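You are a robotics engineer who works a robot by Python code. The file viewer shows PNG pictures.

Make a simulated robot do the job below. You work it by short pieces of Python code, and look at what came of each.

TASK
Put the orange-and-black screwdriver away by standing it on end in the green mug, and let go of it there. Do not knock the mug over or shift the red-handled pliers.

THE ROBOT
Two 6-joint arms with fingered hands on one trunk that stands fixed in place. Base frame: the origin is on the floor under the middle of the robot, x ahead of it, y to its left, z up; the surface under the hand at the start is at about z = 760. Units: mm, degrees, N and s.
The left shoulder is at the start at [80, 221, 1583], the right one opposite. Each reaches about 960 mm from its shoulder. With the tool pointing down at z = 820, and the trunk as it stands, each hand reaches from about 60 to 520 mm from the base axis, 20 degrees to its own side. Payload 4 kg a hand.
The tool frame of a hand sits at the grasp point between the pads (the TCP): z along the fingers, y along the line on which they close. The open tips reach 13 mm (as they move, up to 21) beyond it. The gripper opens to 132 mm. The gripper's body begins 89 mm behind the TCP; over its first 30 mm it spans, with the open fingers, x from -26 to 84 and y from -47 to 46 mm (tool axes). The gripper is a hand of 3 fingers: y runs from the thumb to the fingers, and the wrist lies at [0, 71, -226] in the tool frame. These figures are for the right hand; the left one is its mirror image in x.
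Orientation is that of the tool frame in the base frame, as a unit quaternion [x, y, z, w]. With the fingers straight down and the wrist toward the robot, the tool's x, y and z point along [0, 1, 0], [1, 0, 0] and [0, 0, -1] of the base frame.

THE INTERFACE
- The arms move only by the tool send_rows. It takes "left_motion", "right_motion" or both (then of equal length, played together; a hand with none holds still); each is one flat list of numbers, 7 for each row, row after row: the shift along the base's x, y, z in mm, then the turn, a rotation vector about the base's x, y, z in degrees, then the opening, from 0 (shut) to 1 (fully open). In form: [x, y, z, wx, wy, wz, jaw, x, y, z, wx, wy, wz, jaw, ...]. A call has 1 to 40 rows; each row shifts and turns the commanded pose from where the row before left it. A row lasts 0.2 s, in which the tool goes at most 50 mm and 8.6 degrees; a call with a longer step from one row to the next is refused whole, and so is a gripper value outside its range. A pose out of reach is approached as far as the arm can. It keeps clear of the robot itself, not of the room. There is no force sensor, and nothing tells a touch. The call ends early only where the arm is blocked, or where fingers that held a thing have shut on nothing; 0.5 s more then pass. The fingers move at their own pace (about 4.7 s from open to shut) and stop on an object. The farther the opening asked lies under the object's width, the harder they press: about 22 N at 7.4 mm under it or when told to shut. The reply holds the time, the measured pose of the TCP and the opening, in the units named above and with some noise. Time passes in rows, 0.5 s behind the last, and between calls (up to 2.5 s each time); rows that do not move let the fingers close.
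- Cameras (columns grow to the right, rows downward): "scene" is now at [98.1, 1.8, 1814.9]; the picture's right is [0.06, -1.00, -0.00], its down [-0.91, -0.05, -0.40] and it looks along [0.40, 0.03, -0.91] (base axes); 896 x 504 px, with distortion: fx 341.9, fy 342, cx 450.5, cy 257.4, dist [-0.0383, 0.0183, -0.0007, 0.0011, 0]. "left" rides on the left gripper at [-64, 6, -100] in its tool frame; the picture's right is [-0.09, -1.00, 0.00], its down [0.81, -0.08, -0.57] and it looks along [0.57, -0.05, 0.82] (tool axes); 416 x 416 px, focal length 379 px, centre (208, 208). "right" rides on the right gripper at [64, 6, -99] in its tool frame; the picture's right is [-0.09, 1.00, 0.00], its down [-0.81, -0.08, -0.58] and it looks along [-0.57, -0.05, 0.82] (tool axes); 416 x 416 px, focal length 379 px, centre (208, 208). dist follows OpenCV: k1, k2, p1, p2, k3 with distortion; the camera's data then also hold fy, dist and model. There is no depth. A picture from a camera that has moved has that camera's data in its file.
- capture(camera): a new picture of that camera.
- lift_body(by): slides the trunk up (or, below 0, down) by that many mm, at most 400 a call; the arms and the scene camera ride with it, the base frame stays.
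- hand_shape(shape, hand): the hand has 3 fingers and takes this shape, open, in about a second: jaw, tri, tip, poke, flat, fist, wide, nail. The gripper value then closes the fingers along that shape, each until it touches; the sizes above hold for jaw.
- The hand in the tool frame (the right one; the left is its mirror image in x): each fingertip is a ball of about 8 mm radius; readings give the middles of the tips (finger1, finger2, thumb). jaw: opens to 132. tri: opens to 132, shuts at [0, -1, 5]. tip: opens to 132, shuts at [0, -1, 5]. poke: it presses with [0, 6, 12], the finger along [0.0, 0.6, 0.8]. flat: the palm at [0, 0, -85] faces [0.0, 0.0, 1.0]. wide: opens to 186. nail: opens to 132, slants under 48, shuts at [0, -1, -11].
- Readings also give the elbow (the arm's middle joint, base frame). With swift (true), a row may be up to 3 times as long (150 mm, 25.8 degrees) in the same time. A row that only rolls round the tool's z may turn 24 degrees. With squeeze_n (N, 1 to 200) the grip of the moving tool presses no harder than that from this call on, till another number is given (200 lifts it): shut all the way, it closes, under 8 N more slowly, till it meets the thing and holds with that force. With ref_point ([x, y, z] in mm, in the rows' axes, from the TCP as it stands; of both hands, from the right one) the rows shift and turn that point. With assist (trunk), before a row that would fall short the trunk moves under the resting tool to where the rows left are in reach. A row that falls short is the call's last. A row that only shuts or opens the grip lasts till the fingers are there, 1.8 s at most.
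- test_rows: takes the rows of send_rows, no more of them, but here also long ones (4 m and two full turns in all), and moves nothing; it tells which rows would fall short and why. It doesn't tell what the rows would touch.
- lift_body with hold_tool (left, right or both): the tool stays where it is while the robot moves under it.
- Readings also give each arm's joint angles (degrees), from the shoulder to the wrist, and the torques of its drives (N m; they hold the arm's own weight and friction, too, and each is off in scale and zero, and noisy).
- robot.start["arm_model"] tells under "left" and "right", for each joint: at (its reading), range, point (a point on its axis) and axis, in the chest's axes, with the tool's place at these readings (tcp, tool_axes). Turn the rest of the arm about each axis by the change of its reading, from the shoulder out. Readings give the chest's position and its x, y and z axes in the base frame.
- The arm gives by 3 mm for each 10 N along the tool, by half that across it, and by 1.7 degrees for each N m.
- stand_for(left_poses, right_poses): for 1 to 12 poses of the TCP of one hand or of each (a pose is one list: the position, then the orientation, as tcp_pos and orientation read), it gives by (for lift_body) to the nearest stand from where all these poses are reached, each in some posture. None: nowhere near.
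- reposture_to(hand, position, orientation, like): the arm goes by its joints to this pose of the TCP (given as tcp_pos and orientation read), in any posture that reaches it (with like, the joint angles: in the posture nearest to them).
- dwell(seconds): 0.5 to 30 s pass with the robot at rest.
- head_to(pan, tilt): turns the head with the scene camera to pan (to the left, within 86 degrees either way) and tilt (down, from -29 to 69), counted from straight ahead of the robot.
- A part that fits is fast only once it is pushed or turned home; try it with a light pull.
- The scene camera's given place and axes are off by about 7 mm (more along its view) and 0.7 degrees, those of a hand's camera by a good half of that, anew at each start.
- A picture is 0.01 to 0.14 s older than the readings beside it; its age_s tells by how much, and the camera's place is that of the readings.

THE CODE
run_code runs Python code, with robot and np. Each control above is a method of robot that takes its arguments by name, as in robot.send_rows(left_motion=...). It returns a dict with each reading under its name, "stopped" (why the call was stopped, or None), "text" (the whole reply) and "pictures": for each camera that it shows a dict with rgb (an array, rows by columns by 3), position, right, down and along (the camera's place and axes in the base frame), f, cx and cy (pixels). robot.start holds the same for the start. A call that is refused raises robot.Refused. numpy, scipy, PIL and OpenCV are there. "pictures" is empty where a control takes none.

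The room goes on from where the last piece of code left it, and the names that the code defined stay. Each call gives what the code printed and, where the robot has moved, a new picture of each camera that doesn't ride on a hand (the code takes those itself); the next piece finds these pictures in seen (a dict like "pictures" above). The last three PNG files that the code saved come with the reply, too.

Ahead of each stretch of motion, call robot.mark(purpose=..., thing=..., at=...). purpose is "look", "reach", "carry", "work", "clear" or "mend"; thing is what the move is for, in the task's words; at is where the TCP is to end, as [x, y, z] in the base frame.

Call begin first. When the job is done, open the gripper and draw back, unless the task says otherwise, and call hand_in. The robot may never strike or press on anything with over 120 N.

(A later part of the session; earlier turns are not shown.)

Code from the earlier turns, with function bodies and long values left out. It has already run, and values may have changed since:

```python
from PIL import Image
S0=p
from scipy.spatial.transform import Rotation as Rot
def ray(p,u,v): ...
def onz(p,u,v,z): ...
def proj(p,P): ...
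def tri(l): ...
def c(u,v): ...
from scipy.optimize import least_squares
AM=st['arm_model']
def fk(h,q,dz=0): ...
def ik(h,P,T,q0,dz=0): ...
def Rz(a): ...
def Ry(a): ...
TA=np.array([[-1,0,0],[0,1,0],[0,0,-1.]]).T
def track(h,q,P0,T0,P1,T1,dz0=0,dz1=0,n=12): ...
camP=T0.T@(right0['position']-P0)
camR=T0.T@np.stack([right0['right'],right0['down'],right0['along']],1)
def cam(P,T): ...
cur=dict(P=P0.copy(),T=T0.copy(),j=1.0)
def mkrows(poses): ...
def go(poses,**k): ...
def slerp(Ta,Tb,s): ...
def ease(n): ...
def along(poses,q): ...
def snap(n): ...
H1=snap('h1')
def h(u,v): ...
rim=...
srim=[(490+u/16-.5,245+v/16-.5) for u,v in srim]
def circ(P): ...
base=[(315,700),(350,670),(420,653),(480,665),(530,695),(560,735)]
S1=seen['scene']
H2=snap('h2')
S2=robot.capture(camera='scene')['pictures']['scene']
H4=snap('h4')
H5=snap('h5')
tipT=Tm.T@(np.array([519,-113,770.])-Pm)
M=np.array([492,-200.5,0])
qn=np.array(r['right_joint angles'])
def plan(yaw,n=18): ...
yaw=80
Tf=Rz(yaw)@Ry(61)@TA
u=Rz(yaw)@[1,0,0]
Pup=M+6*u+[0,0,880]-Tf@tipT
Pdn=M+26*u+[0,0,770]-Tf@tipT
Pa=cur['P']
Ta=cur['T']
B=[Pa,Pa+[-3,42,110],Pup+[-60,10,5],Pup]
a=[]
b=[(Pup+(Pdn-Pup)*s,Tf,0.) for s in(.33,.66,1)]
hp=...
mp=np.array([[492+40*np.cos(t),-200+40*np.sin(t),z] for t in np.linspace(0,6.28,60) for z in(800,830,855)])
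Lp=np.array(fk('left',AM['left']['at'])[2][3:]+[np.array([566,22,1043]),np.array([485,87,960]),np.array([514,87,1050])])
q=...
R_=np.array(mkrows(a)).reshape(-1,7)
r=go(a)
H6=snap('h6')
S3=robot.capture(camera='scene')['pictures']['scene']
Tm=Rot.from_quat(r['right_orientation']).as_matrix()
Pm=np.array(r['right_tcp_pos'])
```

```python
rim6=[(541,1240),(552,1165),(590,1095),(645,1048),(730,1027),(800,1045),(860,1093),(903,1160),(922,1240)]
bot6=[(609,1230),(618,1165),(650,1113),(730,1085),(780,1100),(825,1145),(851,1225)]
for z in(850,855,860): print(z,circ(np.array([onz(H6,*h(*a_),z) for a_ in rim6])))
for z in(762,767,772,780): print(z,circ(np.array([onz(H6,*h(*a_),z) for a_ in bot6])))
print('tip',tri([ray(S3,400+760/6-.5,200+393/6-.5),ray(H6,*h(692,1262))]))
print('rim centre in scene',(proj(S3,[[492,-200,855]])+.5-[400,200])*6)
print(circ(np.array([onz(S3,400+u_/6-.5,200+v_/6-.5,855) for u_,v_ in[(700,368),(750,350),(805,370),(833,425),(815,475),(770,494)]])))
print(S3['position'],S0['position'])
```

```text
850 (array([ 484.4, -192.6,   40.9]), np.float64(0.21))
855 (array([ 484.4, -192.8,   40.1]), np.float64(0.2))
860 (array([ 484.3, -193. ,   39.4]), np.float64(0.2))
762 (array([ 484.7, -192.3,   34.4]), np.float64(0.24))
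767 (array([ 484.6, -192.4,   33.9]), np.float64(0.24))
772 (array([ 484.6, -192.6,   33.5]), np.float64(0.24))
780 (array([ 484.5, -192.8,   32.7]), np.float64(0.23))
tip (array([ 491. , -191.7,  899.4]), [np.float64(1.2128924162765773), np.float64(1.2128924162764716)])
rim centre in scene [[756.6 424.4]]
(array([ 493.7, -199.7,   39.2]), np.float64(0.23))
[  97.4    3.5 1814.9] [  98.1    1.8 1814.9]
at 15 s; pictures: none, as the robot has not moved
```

```python
def toolpose(H):
    R=np.stack([H['right'],H['down'],H['along']],1);T=R@np.linalg.inv(camR)
    U,_,V=np.linalg.svd(T);T=U@V
    return H['position']-T@camP,T
def corr(H,x):
    R=np.stack([H['right'],H['down'],H['along']],1)
    Rn=R@Rot.from_rotvec(np.radians(x[3:6])).as_matrix()
    d={k:v for k,v in H.items() if k!='rgb'};d.update(position=H['position']+R@x[:3],right=Rn[:,0],down=Rn[:,1],along=Rn[:,2]);return d
spots=[[(H1,(750,110)),(H2,(335,298))],[(H1,(915,580)),(H2,(590,852)),(H4,(973,738)),(H5,(1030,921))],[(H1,(787,780)),(H2,(448,1048)),(H4,(765,987)),(H5,(787,1165))],[(H1,(1005,928)),(H2,(712,1205)),(H4,(1027,1163))],[(H2,(588,328)),(H4,(1100,45))],[(H1,(470,250)),(H4,(320,210)),(H5,(250,335))]]
trayS=lambda u_,v_:(620+u_/8-.5,235+v_/8-.5)
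pairs=[(trayS(146,157),(682/2-.5,388/2-.5)),(trayS(782,176),(631/2-.5,779/2-.5)),(trayS(926,657),(276/2-.5,796/2-.5)),(trayS(232,637),(141/2-.5,427/2-.5)),(trayS(88,205),(647/2-.5,323/2-.5)),(trayS(170,665),(176/2-.5,360/2-.5))]
ft=[([11.4,38.5,4.9],(1022,432)),([-11.6,39.2,5.7],(1000,625)),([-.5,-40.4,4.6],(266,590))]
def res(x):
    xh,xs,m,zt,tp=x[:6],x[6:12],x[12:16],x[16],x[17:20];rb=x[20]
    o=list(xh[:3]/2.5)+list(xh[3:]/.4)+list(xs[:3]/[4,4,7])+list(xs[3:]/.5)+[(zt-760)/3]
    for sp in spots:
        P=np.array([onz(corr(H,xh),*h(*p_),zt) for H,p_ in sp]);o+=list(((P-P.mean(0))[:,:2]/1.).ravel())
    for H,pp in((H1,rim),(H6,rim6)):
        Hc=corr(H,xh);o+=[(np.linalg.norm(onz(Hc,*h(*p_),m[2])[:2]-m[:2])-m[3])/1.5 for p_ in pp]
    Hc=corr(H1,xh);o+=[(np.linalg.norm(onz(Hc,*h(*p_),zt+2)[:2]-m[:2])-rb)/1.5 for p_ in base]
    Sc=corr(S0,xs);o+=[(np.linalg.norm(onz(Sc,*p_,m[2])[:2]-m[:2])-m[3]+1)/2.5 for p_ in srim]
    P,T=toolpose(H1)
    for f,p_ in ft:o+=list((proj(corr(H1,xh),P+T@f)[0]-h(*p_))/3)
    for s_,h_ in pairs:o.append(tri([ray(corr(S1,xs),*s_),ray(corr(right0,xh),*h_)])[1][0]/1.5)
    for s_,h_ in pairs[4:]:o.append((tri([ray(corr(S1,xs),*s_),ray(corr(right0,xh),*h_)])[0][2]-zt)/6)
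    P,T=toolpose(H6);X=P+T@tp
    o+=list((proj(corr(S3,xs),X)[0]-(400+758/6-.5,200+394/6-.5))/.7)
    o+=list((proj(corr(H6,xh),X)[0]-h(691,1264))/[1,3])
    P,T=toolpose(H5);X=P+T@tp
    o+=list((proj(corr(S2,xs),X)[0]-c(749,241))/1)+list((proj(corr(H4,xh),X)[0]-h(680,1076))/3)+list((proj(corr(H2,xh),X)[0]-h(378,1128))/3)
    return np.array(o)
s=least_squares(res,np.r_[np.zeros(12)+.01,492,-200,855,40,760,tipT,38],diff_step=None)
X=s.x;print(X,np.sum(s.fun**2),len(s.fun));print(np.sqrt(np.diag(np.linalg.inv(s.jac.T@s.jac))));print(s.fun)
```

```text
[  -1.9    0.3    3.2    0.3    0.4   -0.3   -1.2   -0.6   -0.5   -0.2
   -0.1    1.2  483.7 -196.9  857.9   38.7  761.6 -160.2   -2.1   12.
   35.4] 35.007976347783384 112
[0.8 0.7 1.1 0.2 0.2 0.2 3.4 3.5 5.4 0.2 0.2 0.2 0.8 0.8 1.2 0.3 1.2 3.1
 0.9 2.3 1.1]
[-0.8  0.1  1.3  0.7  0.9 -0.6 -0.3 -0.2 -0.1 -0.4 -0.1  2.5  0.5 -0.2
 -0.1  0.2  0.1 -0.3  0.1 -0.2  0.5  0.1  0.5  0.4 -1.1 -1.1 -0.3  0.1
  0.4  1.7  0.4 -0.7 -0.6 -0.4  0.3 -0.1 -0.   0.6 -0.3 -0.5  0.2  0.5
 -0.2 -0.6  0.7  0.3 -0.5  0.2 -0.2  0.3 -0.2 -0.1 -0.1  0.  -0.4 -0.2
 -0.7 -0.1  0.5 -0.1 -0.4 -0.3  0.4 -0.1 -0.5 -0.6 -0.4 -0.3 -0.4  0.1
  0.7  0.7  0.3 -0.  -0.5 -0.6  0.1  0.4  0.3  0.4  0.6  0.2  0.5  0.4
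  0.5  0.6  0.4  0.2 -0.7  0.7 -0.3  0.1 -1.3  1.3  0.   0.   0.4  0.7
  0.   0.3  0.5  0.6 -0.6 -1.   0.2 -0.2 -0.1 -0.7 -0.  -0.4 -0.1 -0.5]
at 15 s; pictures: none, as the robot has not moved
```

```python
M=np.array([484,-196.5,0]);tipT=X[17:20].copy()
off=(Pm+Tm@tipT)-(cur['P']+cur['T']@tipT);print(off)
Pdn=M+24*u+[0,0,771]-Tf@tipT-off*[1,.85,.5]
Pa=cur['P'].copy()
poses=[(Pa+(Pdn-Pa)*[s**.6,s,s],Tf,0.) for s in ease(11)]
for P,T,j in poses: print(P+T@tipT+off-M)
robot.mark(purpose='carry',thing='orange-and-black screwdriver',at=[round(float(x)) for x in Pdn])
r=go(poses)
H7=snap('h7')
S4=robot.capture(camera='scene')['pictures']['scene']
Image.fromarray(S4['rgb']).crop((400,200,600,340)).resize((1200,840),Image.BICUBIC).save('s.png')
Tm=Rot.from_quat(r['right_orientation']).as_matrix();Pm=np.array(r['right_tcp_pos'])
print('tip',Pm+Tm@tipT)
```

```text
[ 0.3  3.5 -0.7]
[  7.6   4.3 872.8]
[  7.1   5.8 865. ]
[  6.6   7.8 854.9]
[  6.2  10.1 843.3]
[  5.8  12.5 830.7]
[  5.4  15.  817.8]
[  5.   17.4 805.2]
[  4.7  19.7 793.6]
[  4.5  21.6 783.6]
[  4.3  23.2 775.7]
[  4.2  24.2 770.7]
None {'clock': 18.1, 'right_tcp_pos': [473.4, -239.4, 918.1], 'right_orientation': [-0.554, 0.661, -0.325, -0.387], 'right_width': 28.8, 'right_shape': 'jaw', 'right_fingertips': [[11.4, 22.8, 4.5], [-12.3, 22.1, 5.0], [-0.5, -21.9, 2.8]], 'right_joint angles': [-27.8, 12.5, 0.0, 49.3, -73.0, -74.7, -135.3], 'right_joint torques': [0.38, 11.37, -0.89, 5.43, -0.91, -0.25, -0.22], 'right_elbow': [184.9, -166.1, 1222.3], "right joints allow a turn about the tool's z of": [30.0, -30.0], 'chest position': [5.1, 1.2, 1582.6]}
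tip [ 487.4 -173.   772.5]
at 18 s; pictures: scene, h7.png, s.png
```

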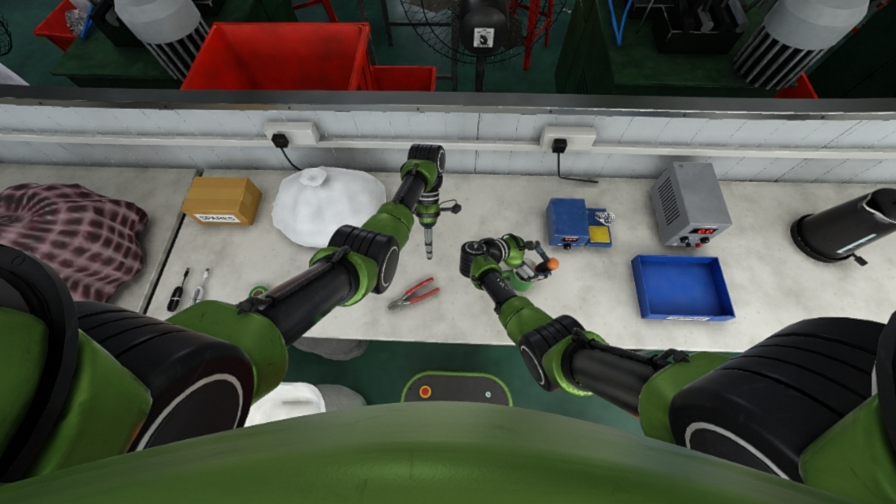

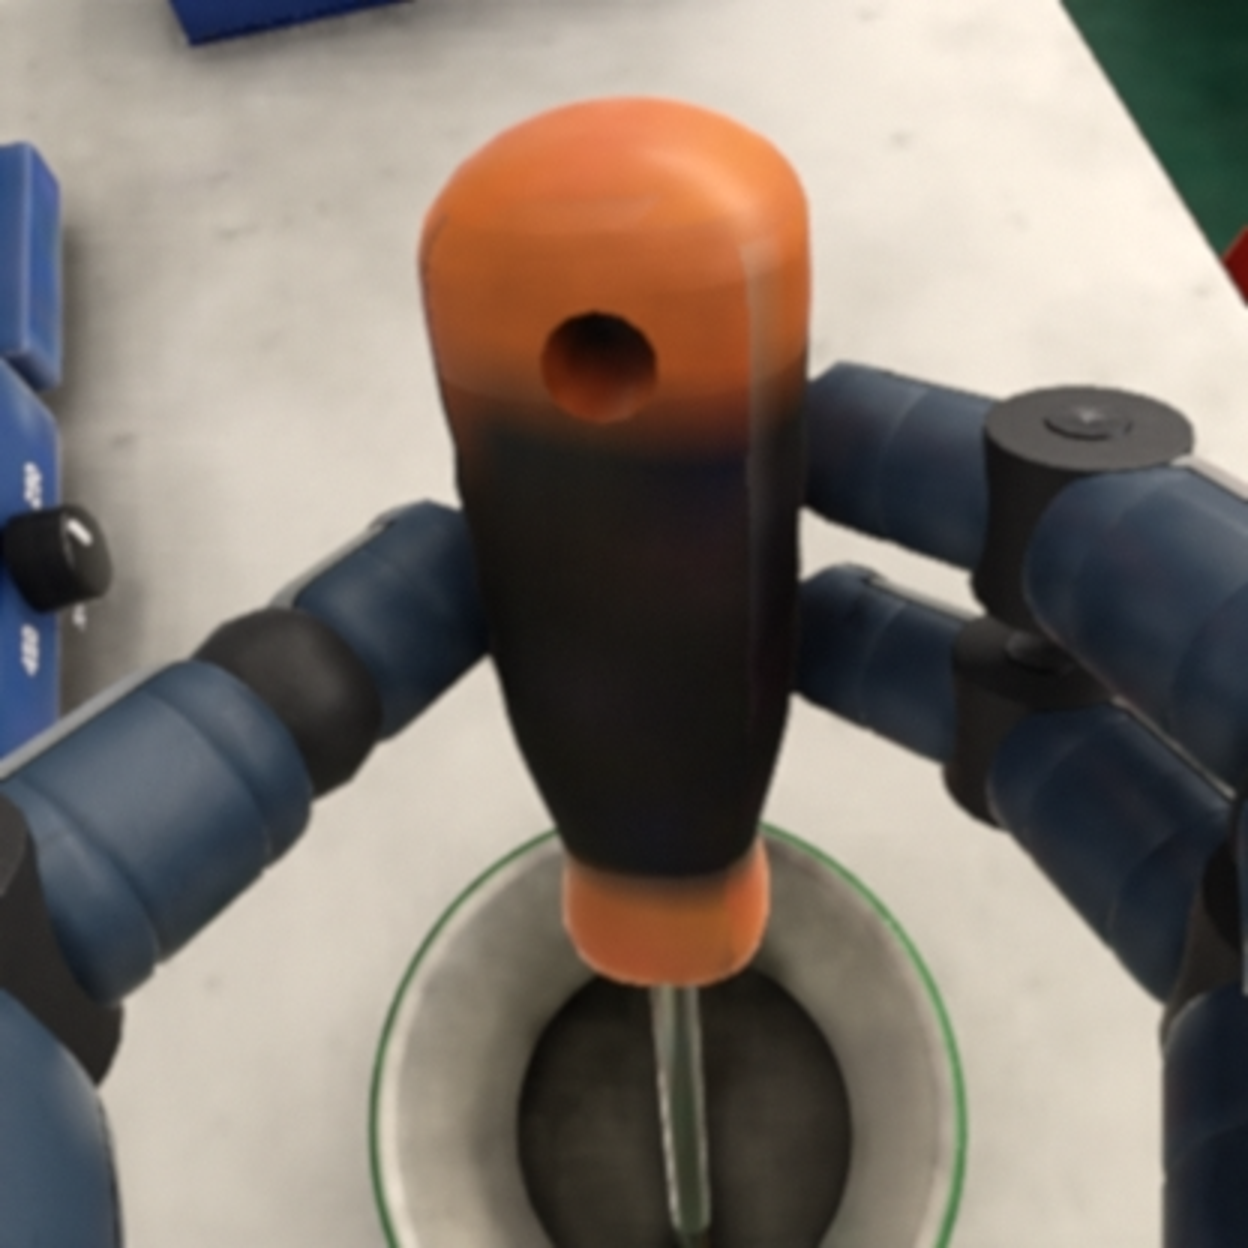

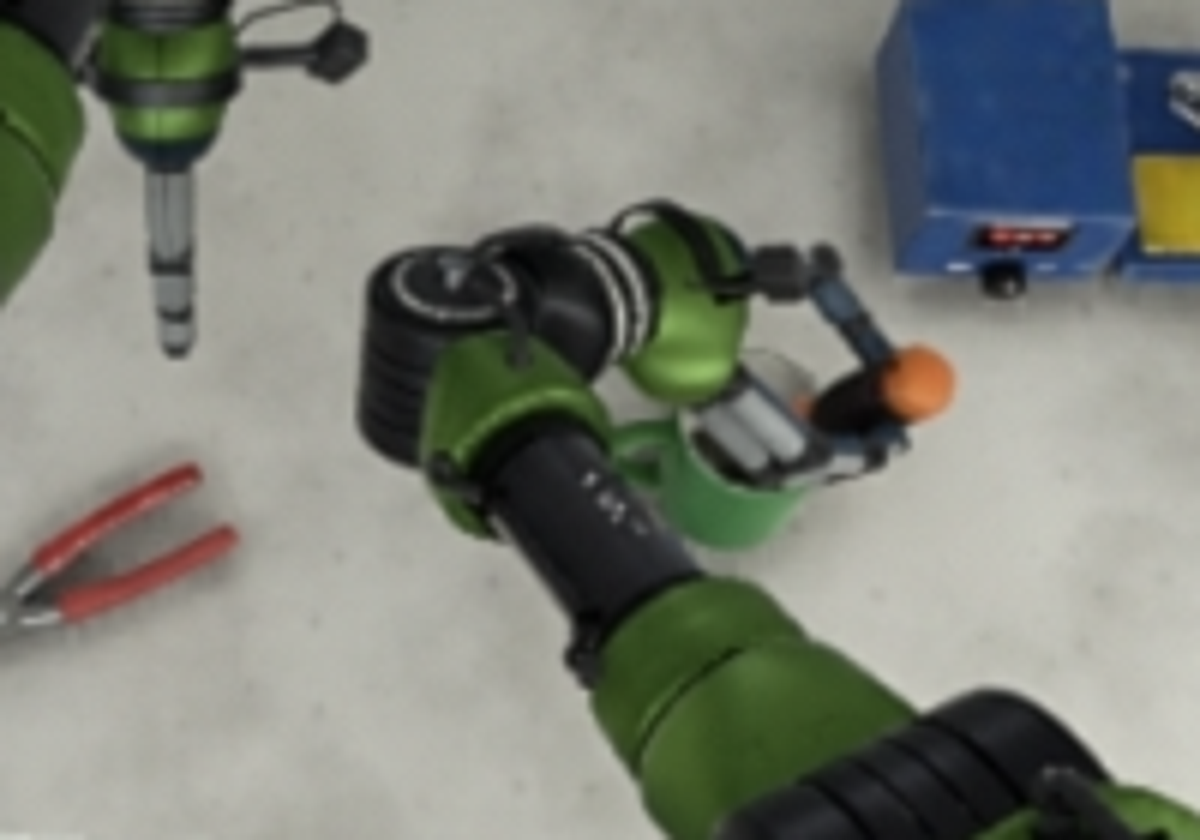

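```python
rim7=[(388,1243),(369,1130),(385,1020),(440,915),(550,829),(768,823),(860,880),(935,980),(967,1120),(948,1243)]
bot7=[(545,1235),(516,1135),(533,1055),(580,990),(765,975),(825,1040),(853,1130),(825,1238)]
H6c=corr(H6,X[:6]);H7c=corr(H7,X[:6])
for z in(852,855,858,861): print(z,circ(np.array([onz(H6c,*h(*a_),z) for a_ in rim6])),circ(np.array([onz(H7c,*h(*a_),z) for a_ in rim7])))
for z in(762,767,772,780): print(z,circ(np.array([onz(H6c,*h(*a_),z) for a_ in bot6])),circ(np.array([onz(H7c,*h(*a_),z) for a_ in bot7])))
```

```text
852 (array([ 483.8, -195.2,   40.2]), np.float64(0.2)) (array([ 485.1, -197.6,   40.7]), np.float64(0.12))
855 (array([ 483.8, -195.3,   39.7]), np.float64(0.2)) (array([ 485. , -197.3,   39.9]), np.float64(0.12))
858 (array([ 483.8, -195.4,   39.3]), np.float64(0.2)) (array([ 484.9, -197.1,   39.2]), np.float64(0.12))
861 (array([ 483.8, -195.5,   38.8]), np.float64(0.2)) (array([ 484.8, -196.9,   38.5]), np.float64(0.12))
762 (array([ 483.3, -195. ,   34.1]), np.float64(0.24)) (array([ 485.1, -196.9,   34.7]), np.float64(0.15))
767 (array([ 483.3, -195.2,   33.7]), np.float64(0.24)) (array([ 485. , -196.7,   34.1]), np.float64(0.15))
772 (array([ 483.3, -195.3,   33.2]), np.float64(0.24)) (array([ 484.9, -196.4,   33.4]), np.float64(0.14))
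780 (array([ 483.3, -195.5,   32.4]), np.float64(0.23)) (array([ 484.7, -196.1,   32.3]), np.float64(0.14))
at 18 s; pictures: none, as the robot has not moved
```

```python
P5=cur['P']+[0,-.5,-3]
robot.mark(purpose='clear',thing='orange-and-black screwdriver',at=[round(float(x)) for x in P5])
r=go([(P5,Tf,0.),(P5,Tf,.5)])
H8=snap('h8')
S5=robot.capture(camera='scene')['pictures']['scene']
Image.fromarray(S5['rgb']).crop((400,200,600,340)).resize((1200,840),Image.BICUBIC).save('s.png')
```

```text
None {'clock': 19.6, 'right_tcp_pos': [474.7, -238.9, 914.3], 'right_orientation': [-0.554, 0.662, -0.325, -0.388], 'right_width': 65.0, 'right_shape': 'jaw', 'right_fingertips': [[12.5, 39.4, 4.5], [-12.0, 39.5, 5.3], [0.3, -41.6, 4.1]], 'right_joint angles': [-27.7, 13.1, 0.0, 47.8, -73.3, -74.4, -134.3], 'right_joint torques': [0.27, 11.02, -0.88, 5.1, -0.87, -0.15, -0.15], 'right_elbow': [188.5, -164.3, 1225.1], "right joints allow a turn about the tool's z of": [20.0, -30.0], 'chest position': [5.0, 1.2, 1582.6]}
at 20 s; pictures: scene, h8.png, s.png
```

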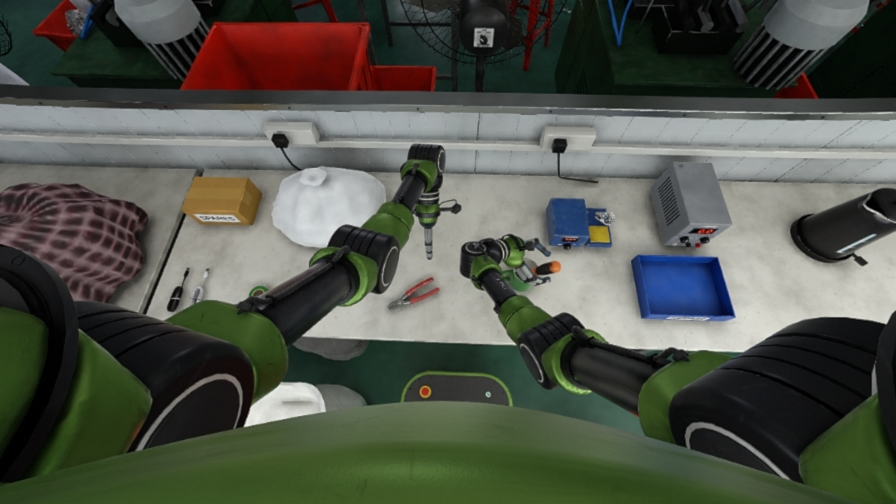

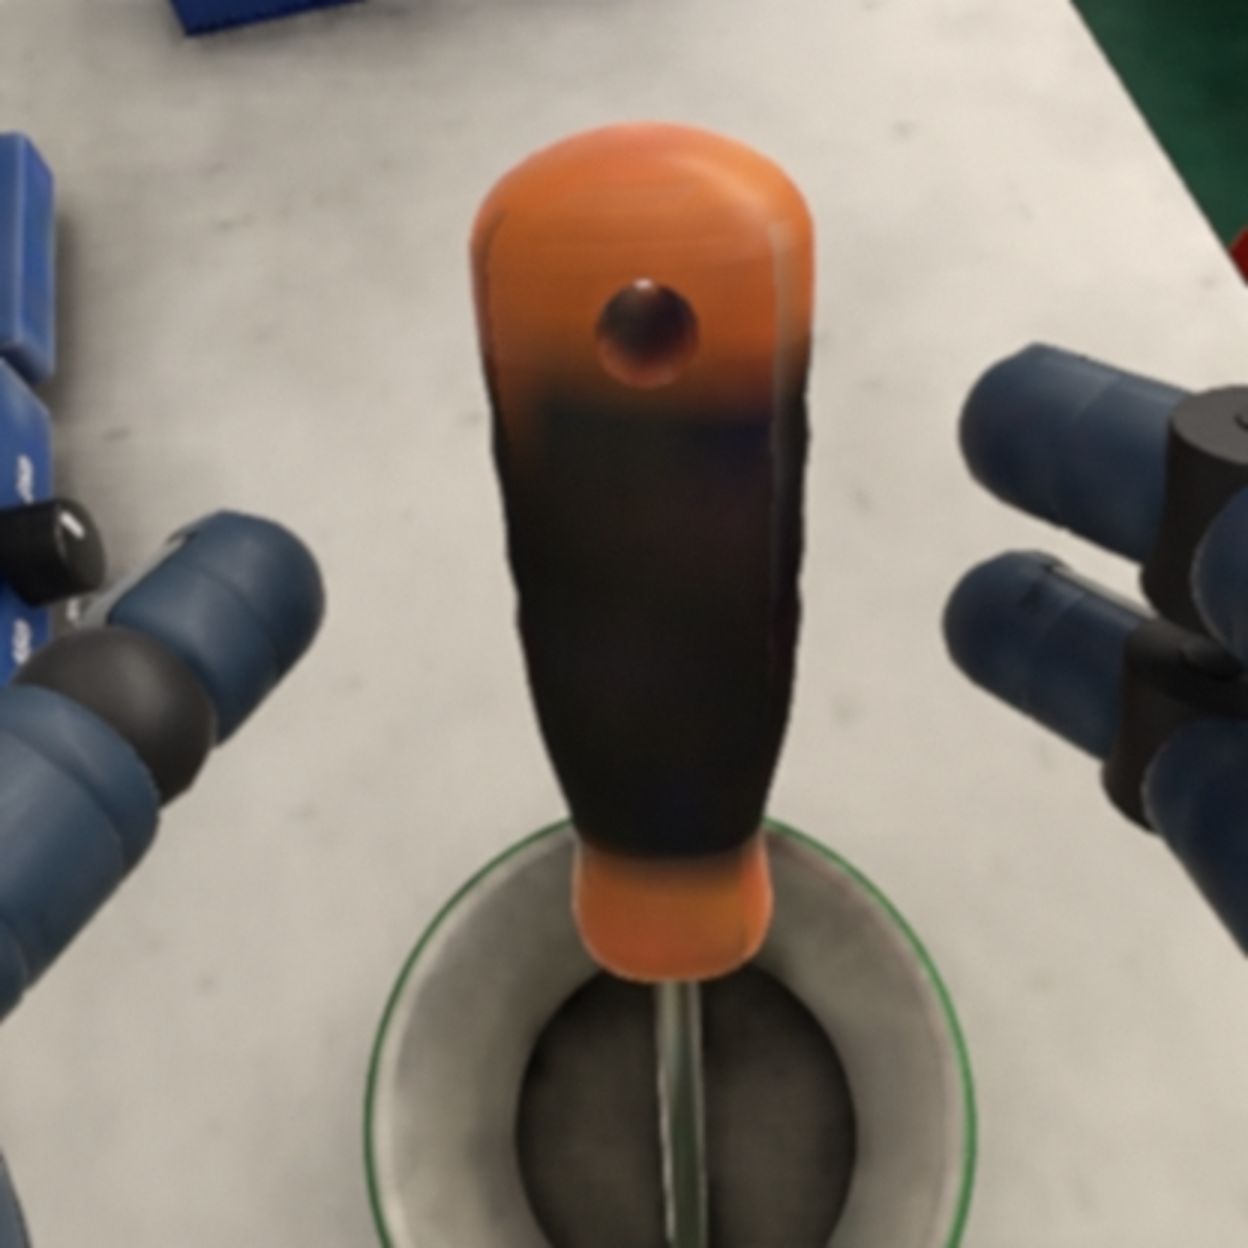

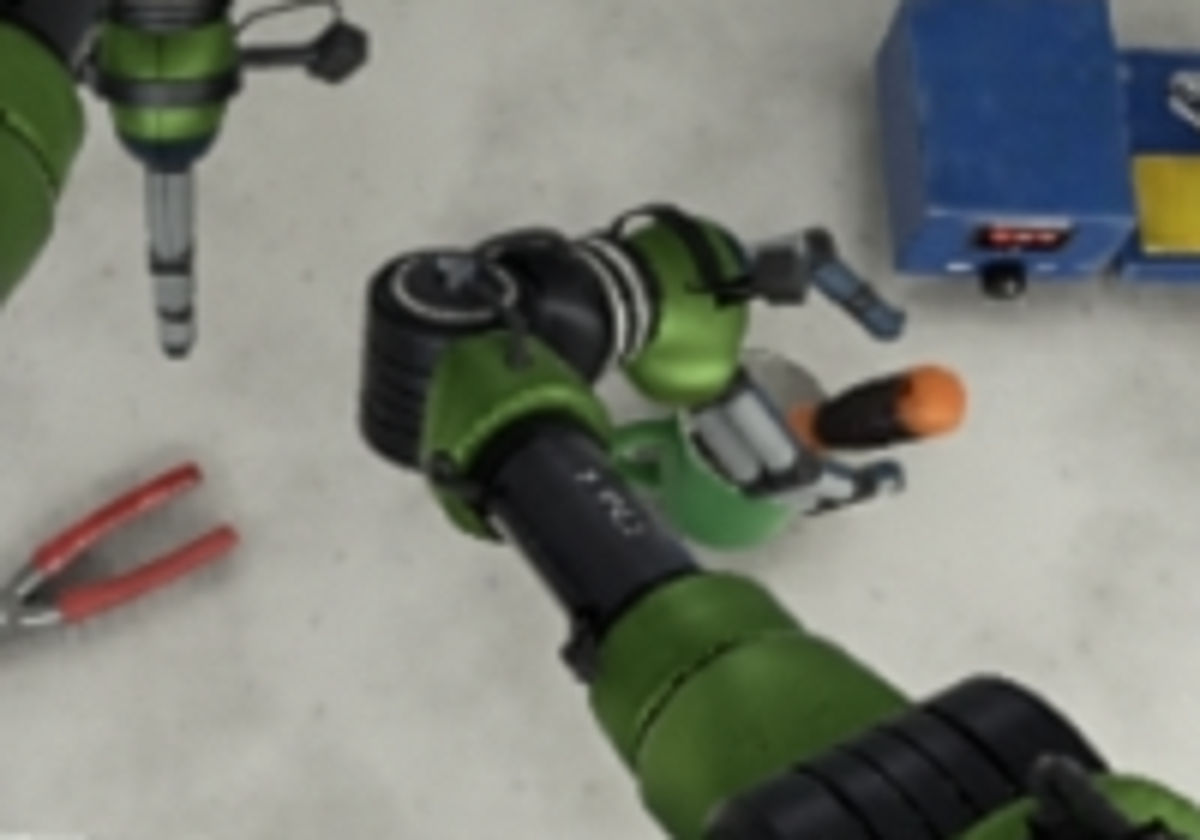

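```python
Pa=cur['P'].copy();P6=Pa+[-12,32,130]
poses=[(Pa+(P6-Pa)*[s**2.5,s**.8,s],Tf,.5+.3*s) for s in ease(7)]
t=robot.test_rows(right_motion=mkrows(poses))['text'];print(t)
if t.startswith('every row'):
    robot.mark(purpose='clear',thing='orange-and-black screwdriver',at=[round(float(x)) for x in P6])
    r=go(poses)
H9=snap('h9')
S6=robot.capture(camera='scene')['pictures']['scene']
A=np.hstack([np.array(Image.fromarray(S['rgb']).crop((375,215,595,355)).resize((880,560),Image.BICUBIC)) for S in(S0,S6)])
Image.fromarray(A).save('s.png')
L=robot.capture(camera='left')['pictures']['left']
Image.fromarray(np.hstack([left0['rgb'],L['rgb']])).save('l.png')
```

```text
every row is in reach
right fingertips at the last pose, as now bent (base frame): [[421.0, -212.0, 1053.0], [423.0, -200.0, 1032.0], [502.0, -220.0, 1043.0]]
None {'clock': 21.6, 'right_tcp_pos': [462.1, -207.0, 1045.2], 'right_orientation': [-0.555, 0.662, -0.324, -0.387], 'right_width': 106.9, 'right_shape': 'jaw', 'right_fingertips': [[12.1, 60.6, 6.6], [-12.1, 61.0, 6.0], [-0.1, -61.4, 5.0]], 'right_joint angles': [-32.6, 4.5, 0.0, 82.6, -68.1, -87.6, -157.8], 'right_joint torques': [-0.43, 10.92, -0.62, 6.24, -1.02, 0.07, -0.2], 'right_elbow': [139.8, -179.0, 1211.2], "right joints allow a turn about the tool's z of": [60.0, -10.0], 'chest position': [4.7, 1.2, 1582.6]}
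at 22 s; pictures: scene, h9.png, s.png, l.png
```

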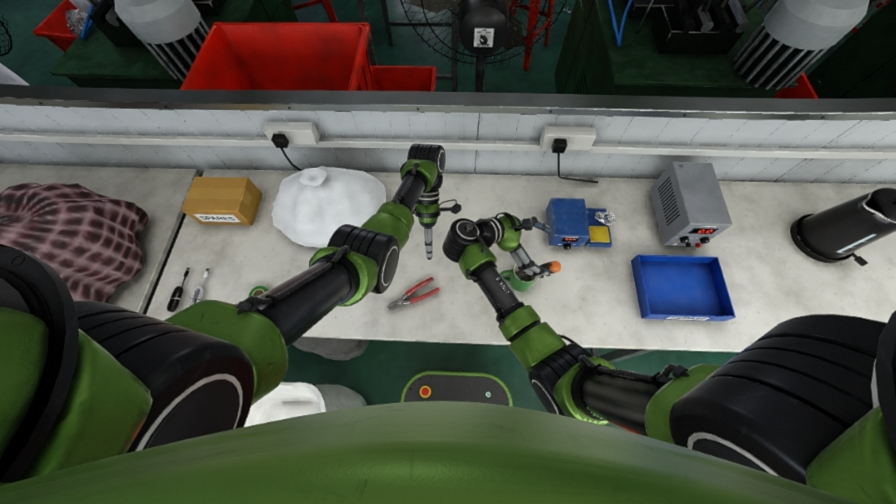

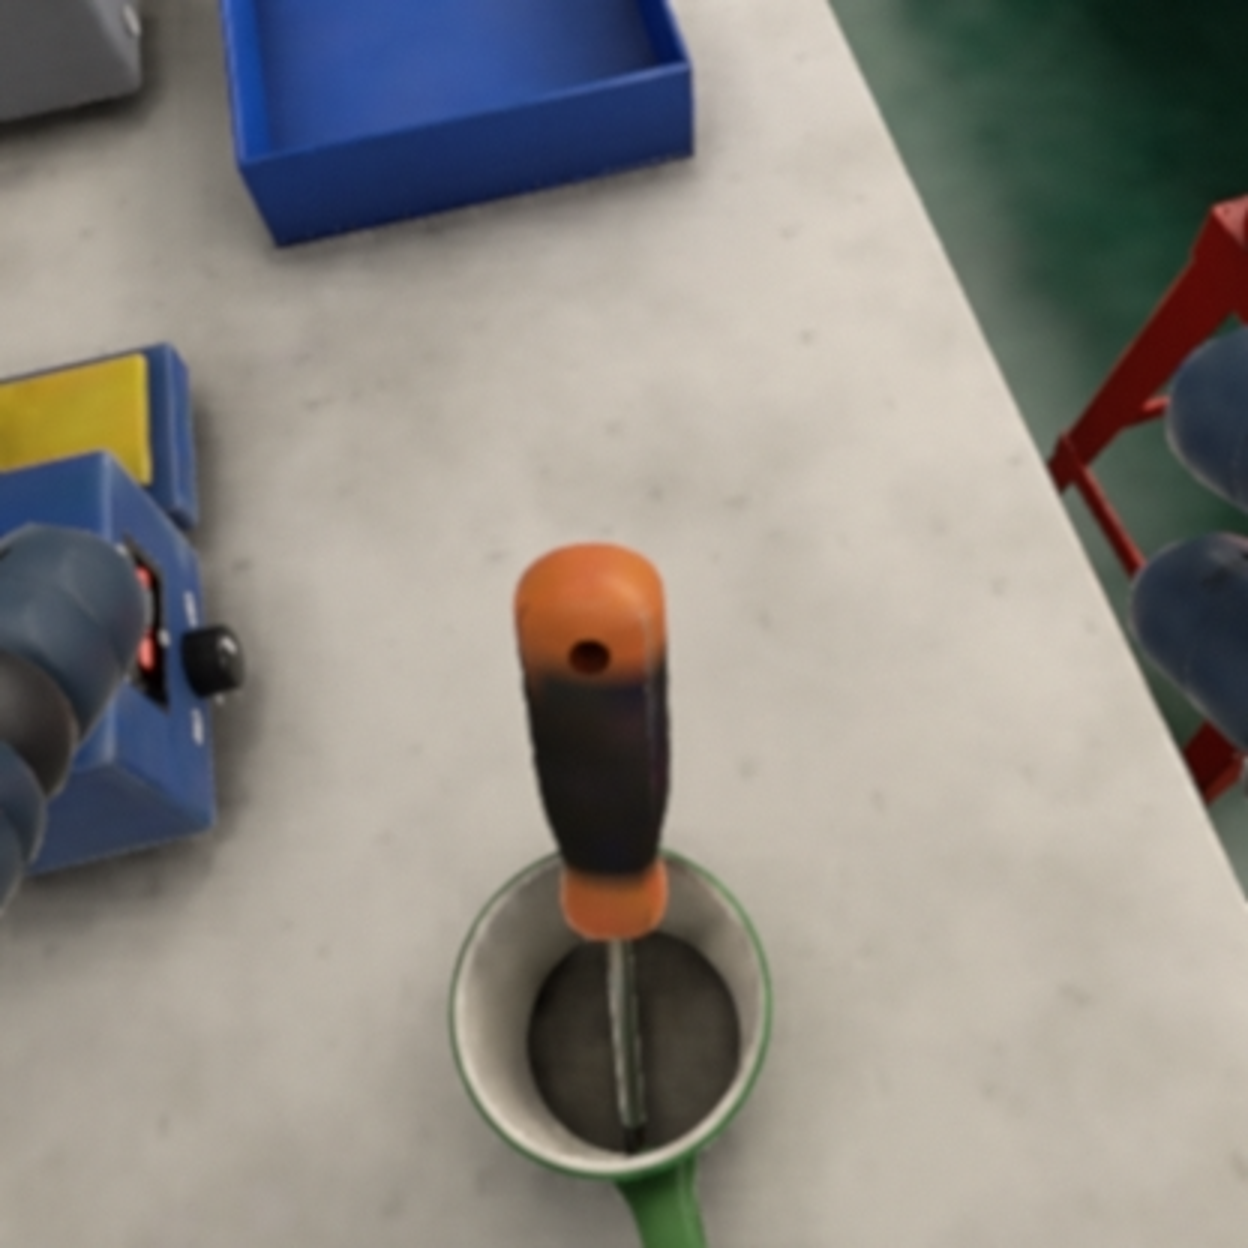

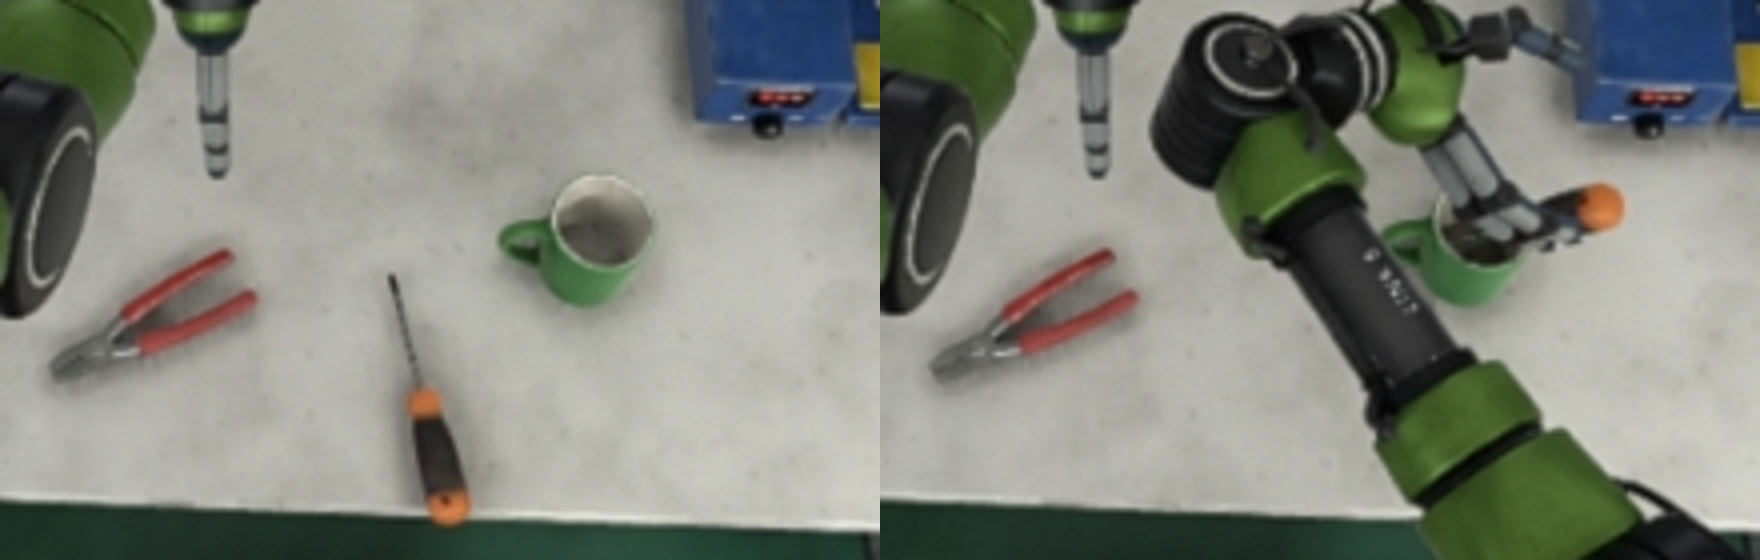

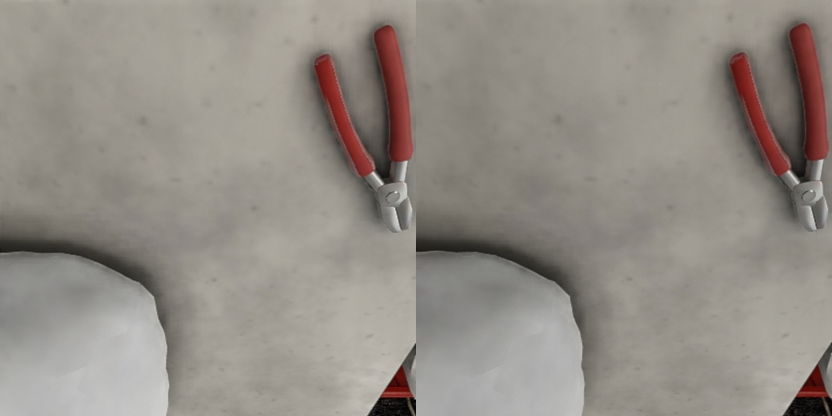

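Request:
hand_in()

```text
Handed in.
```

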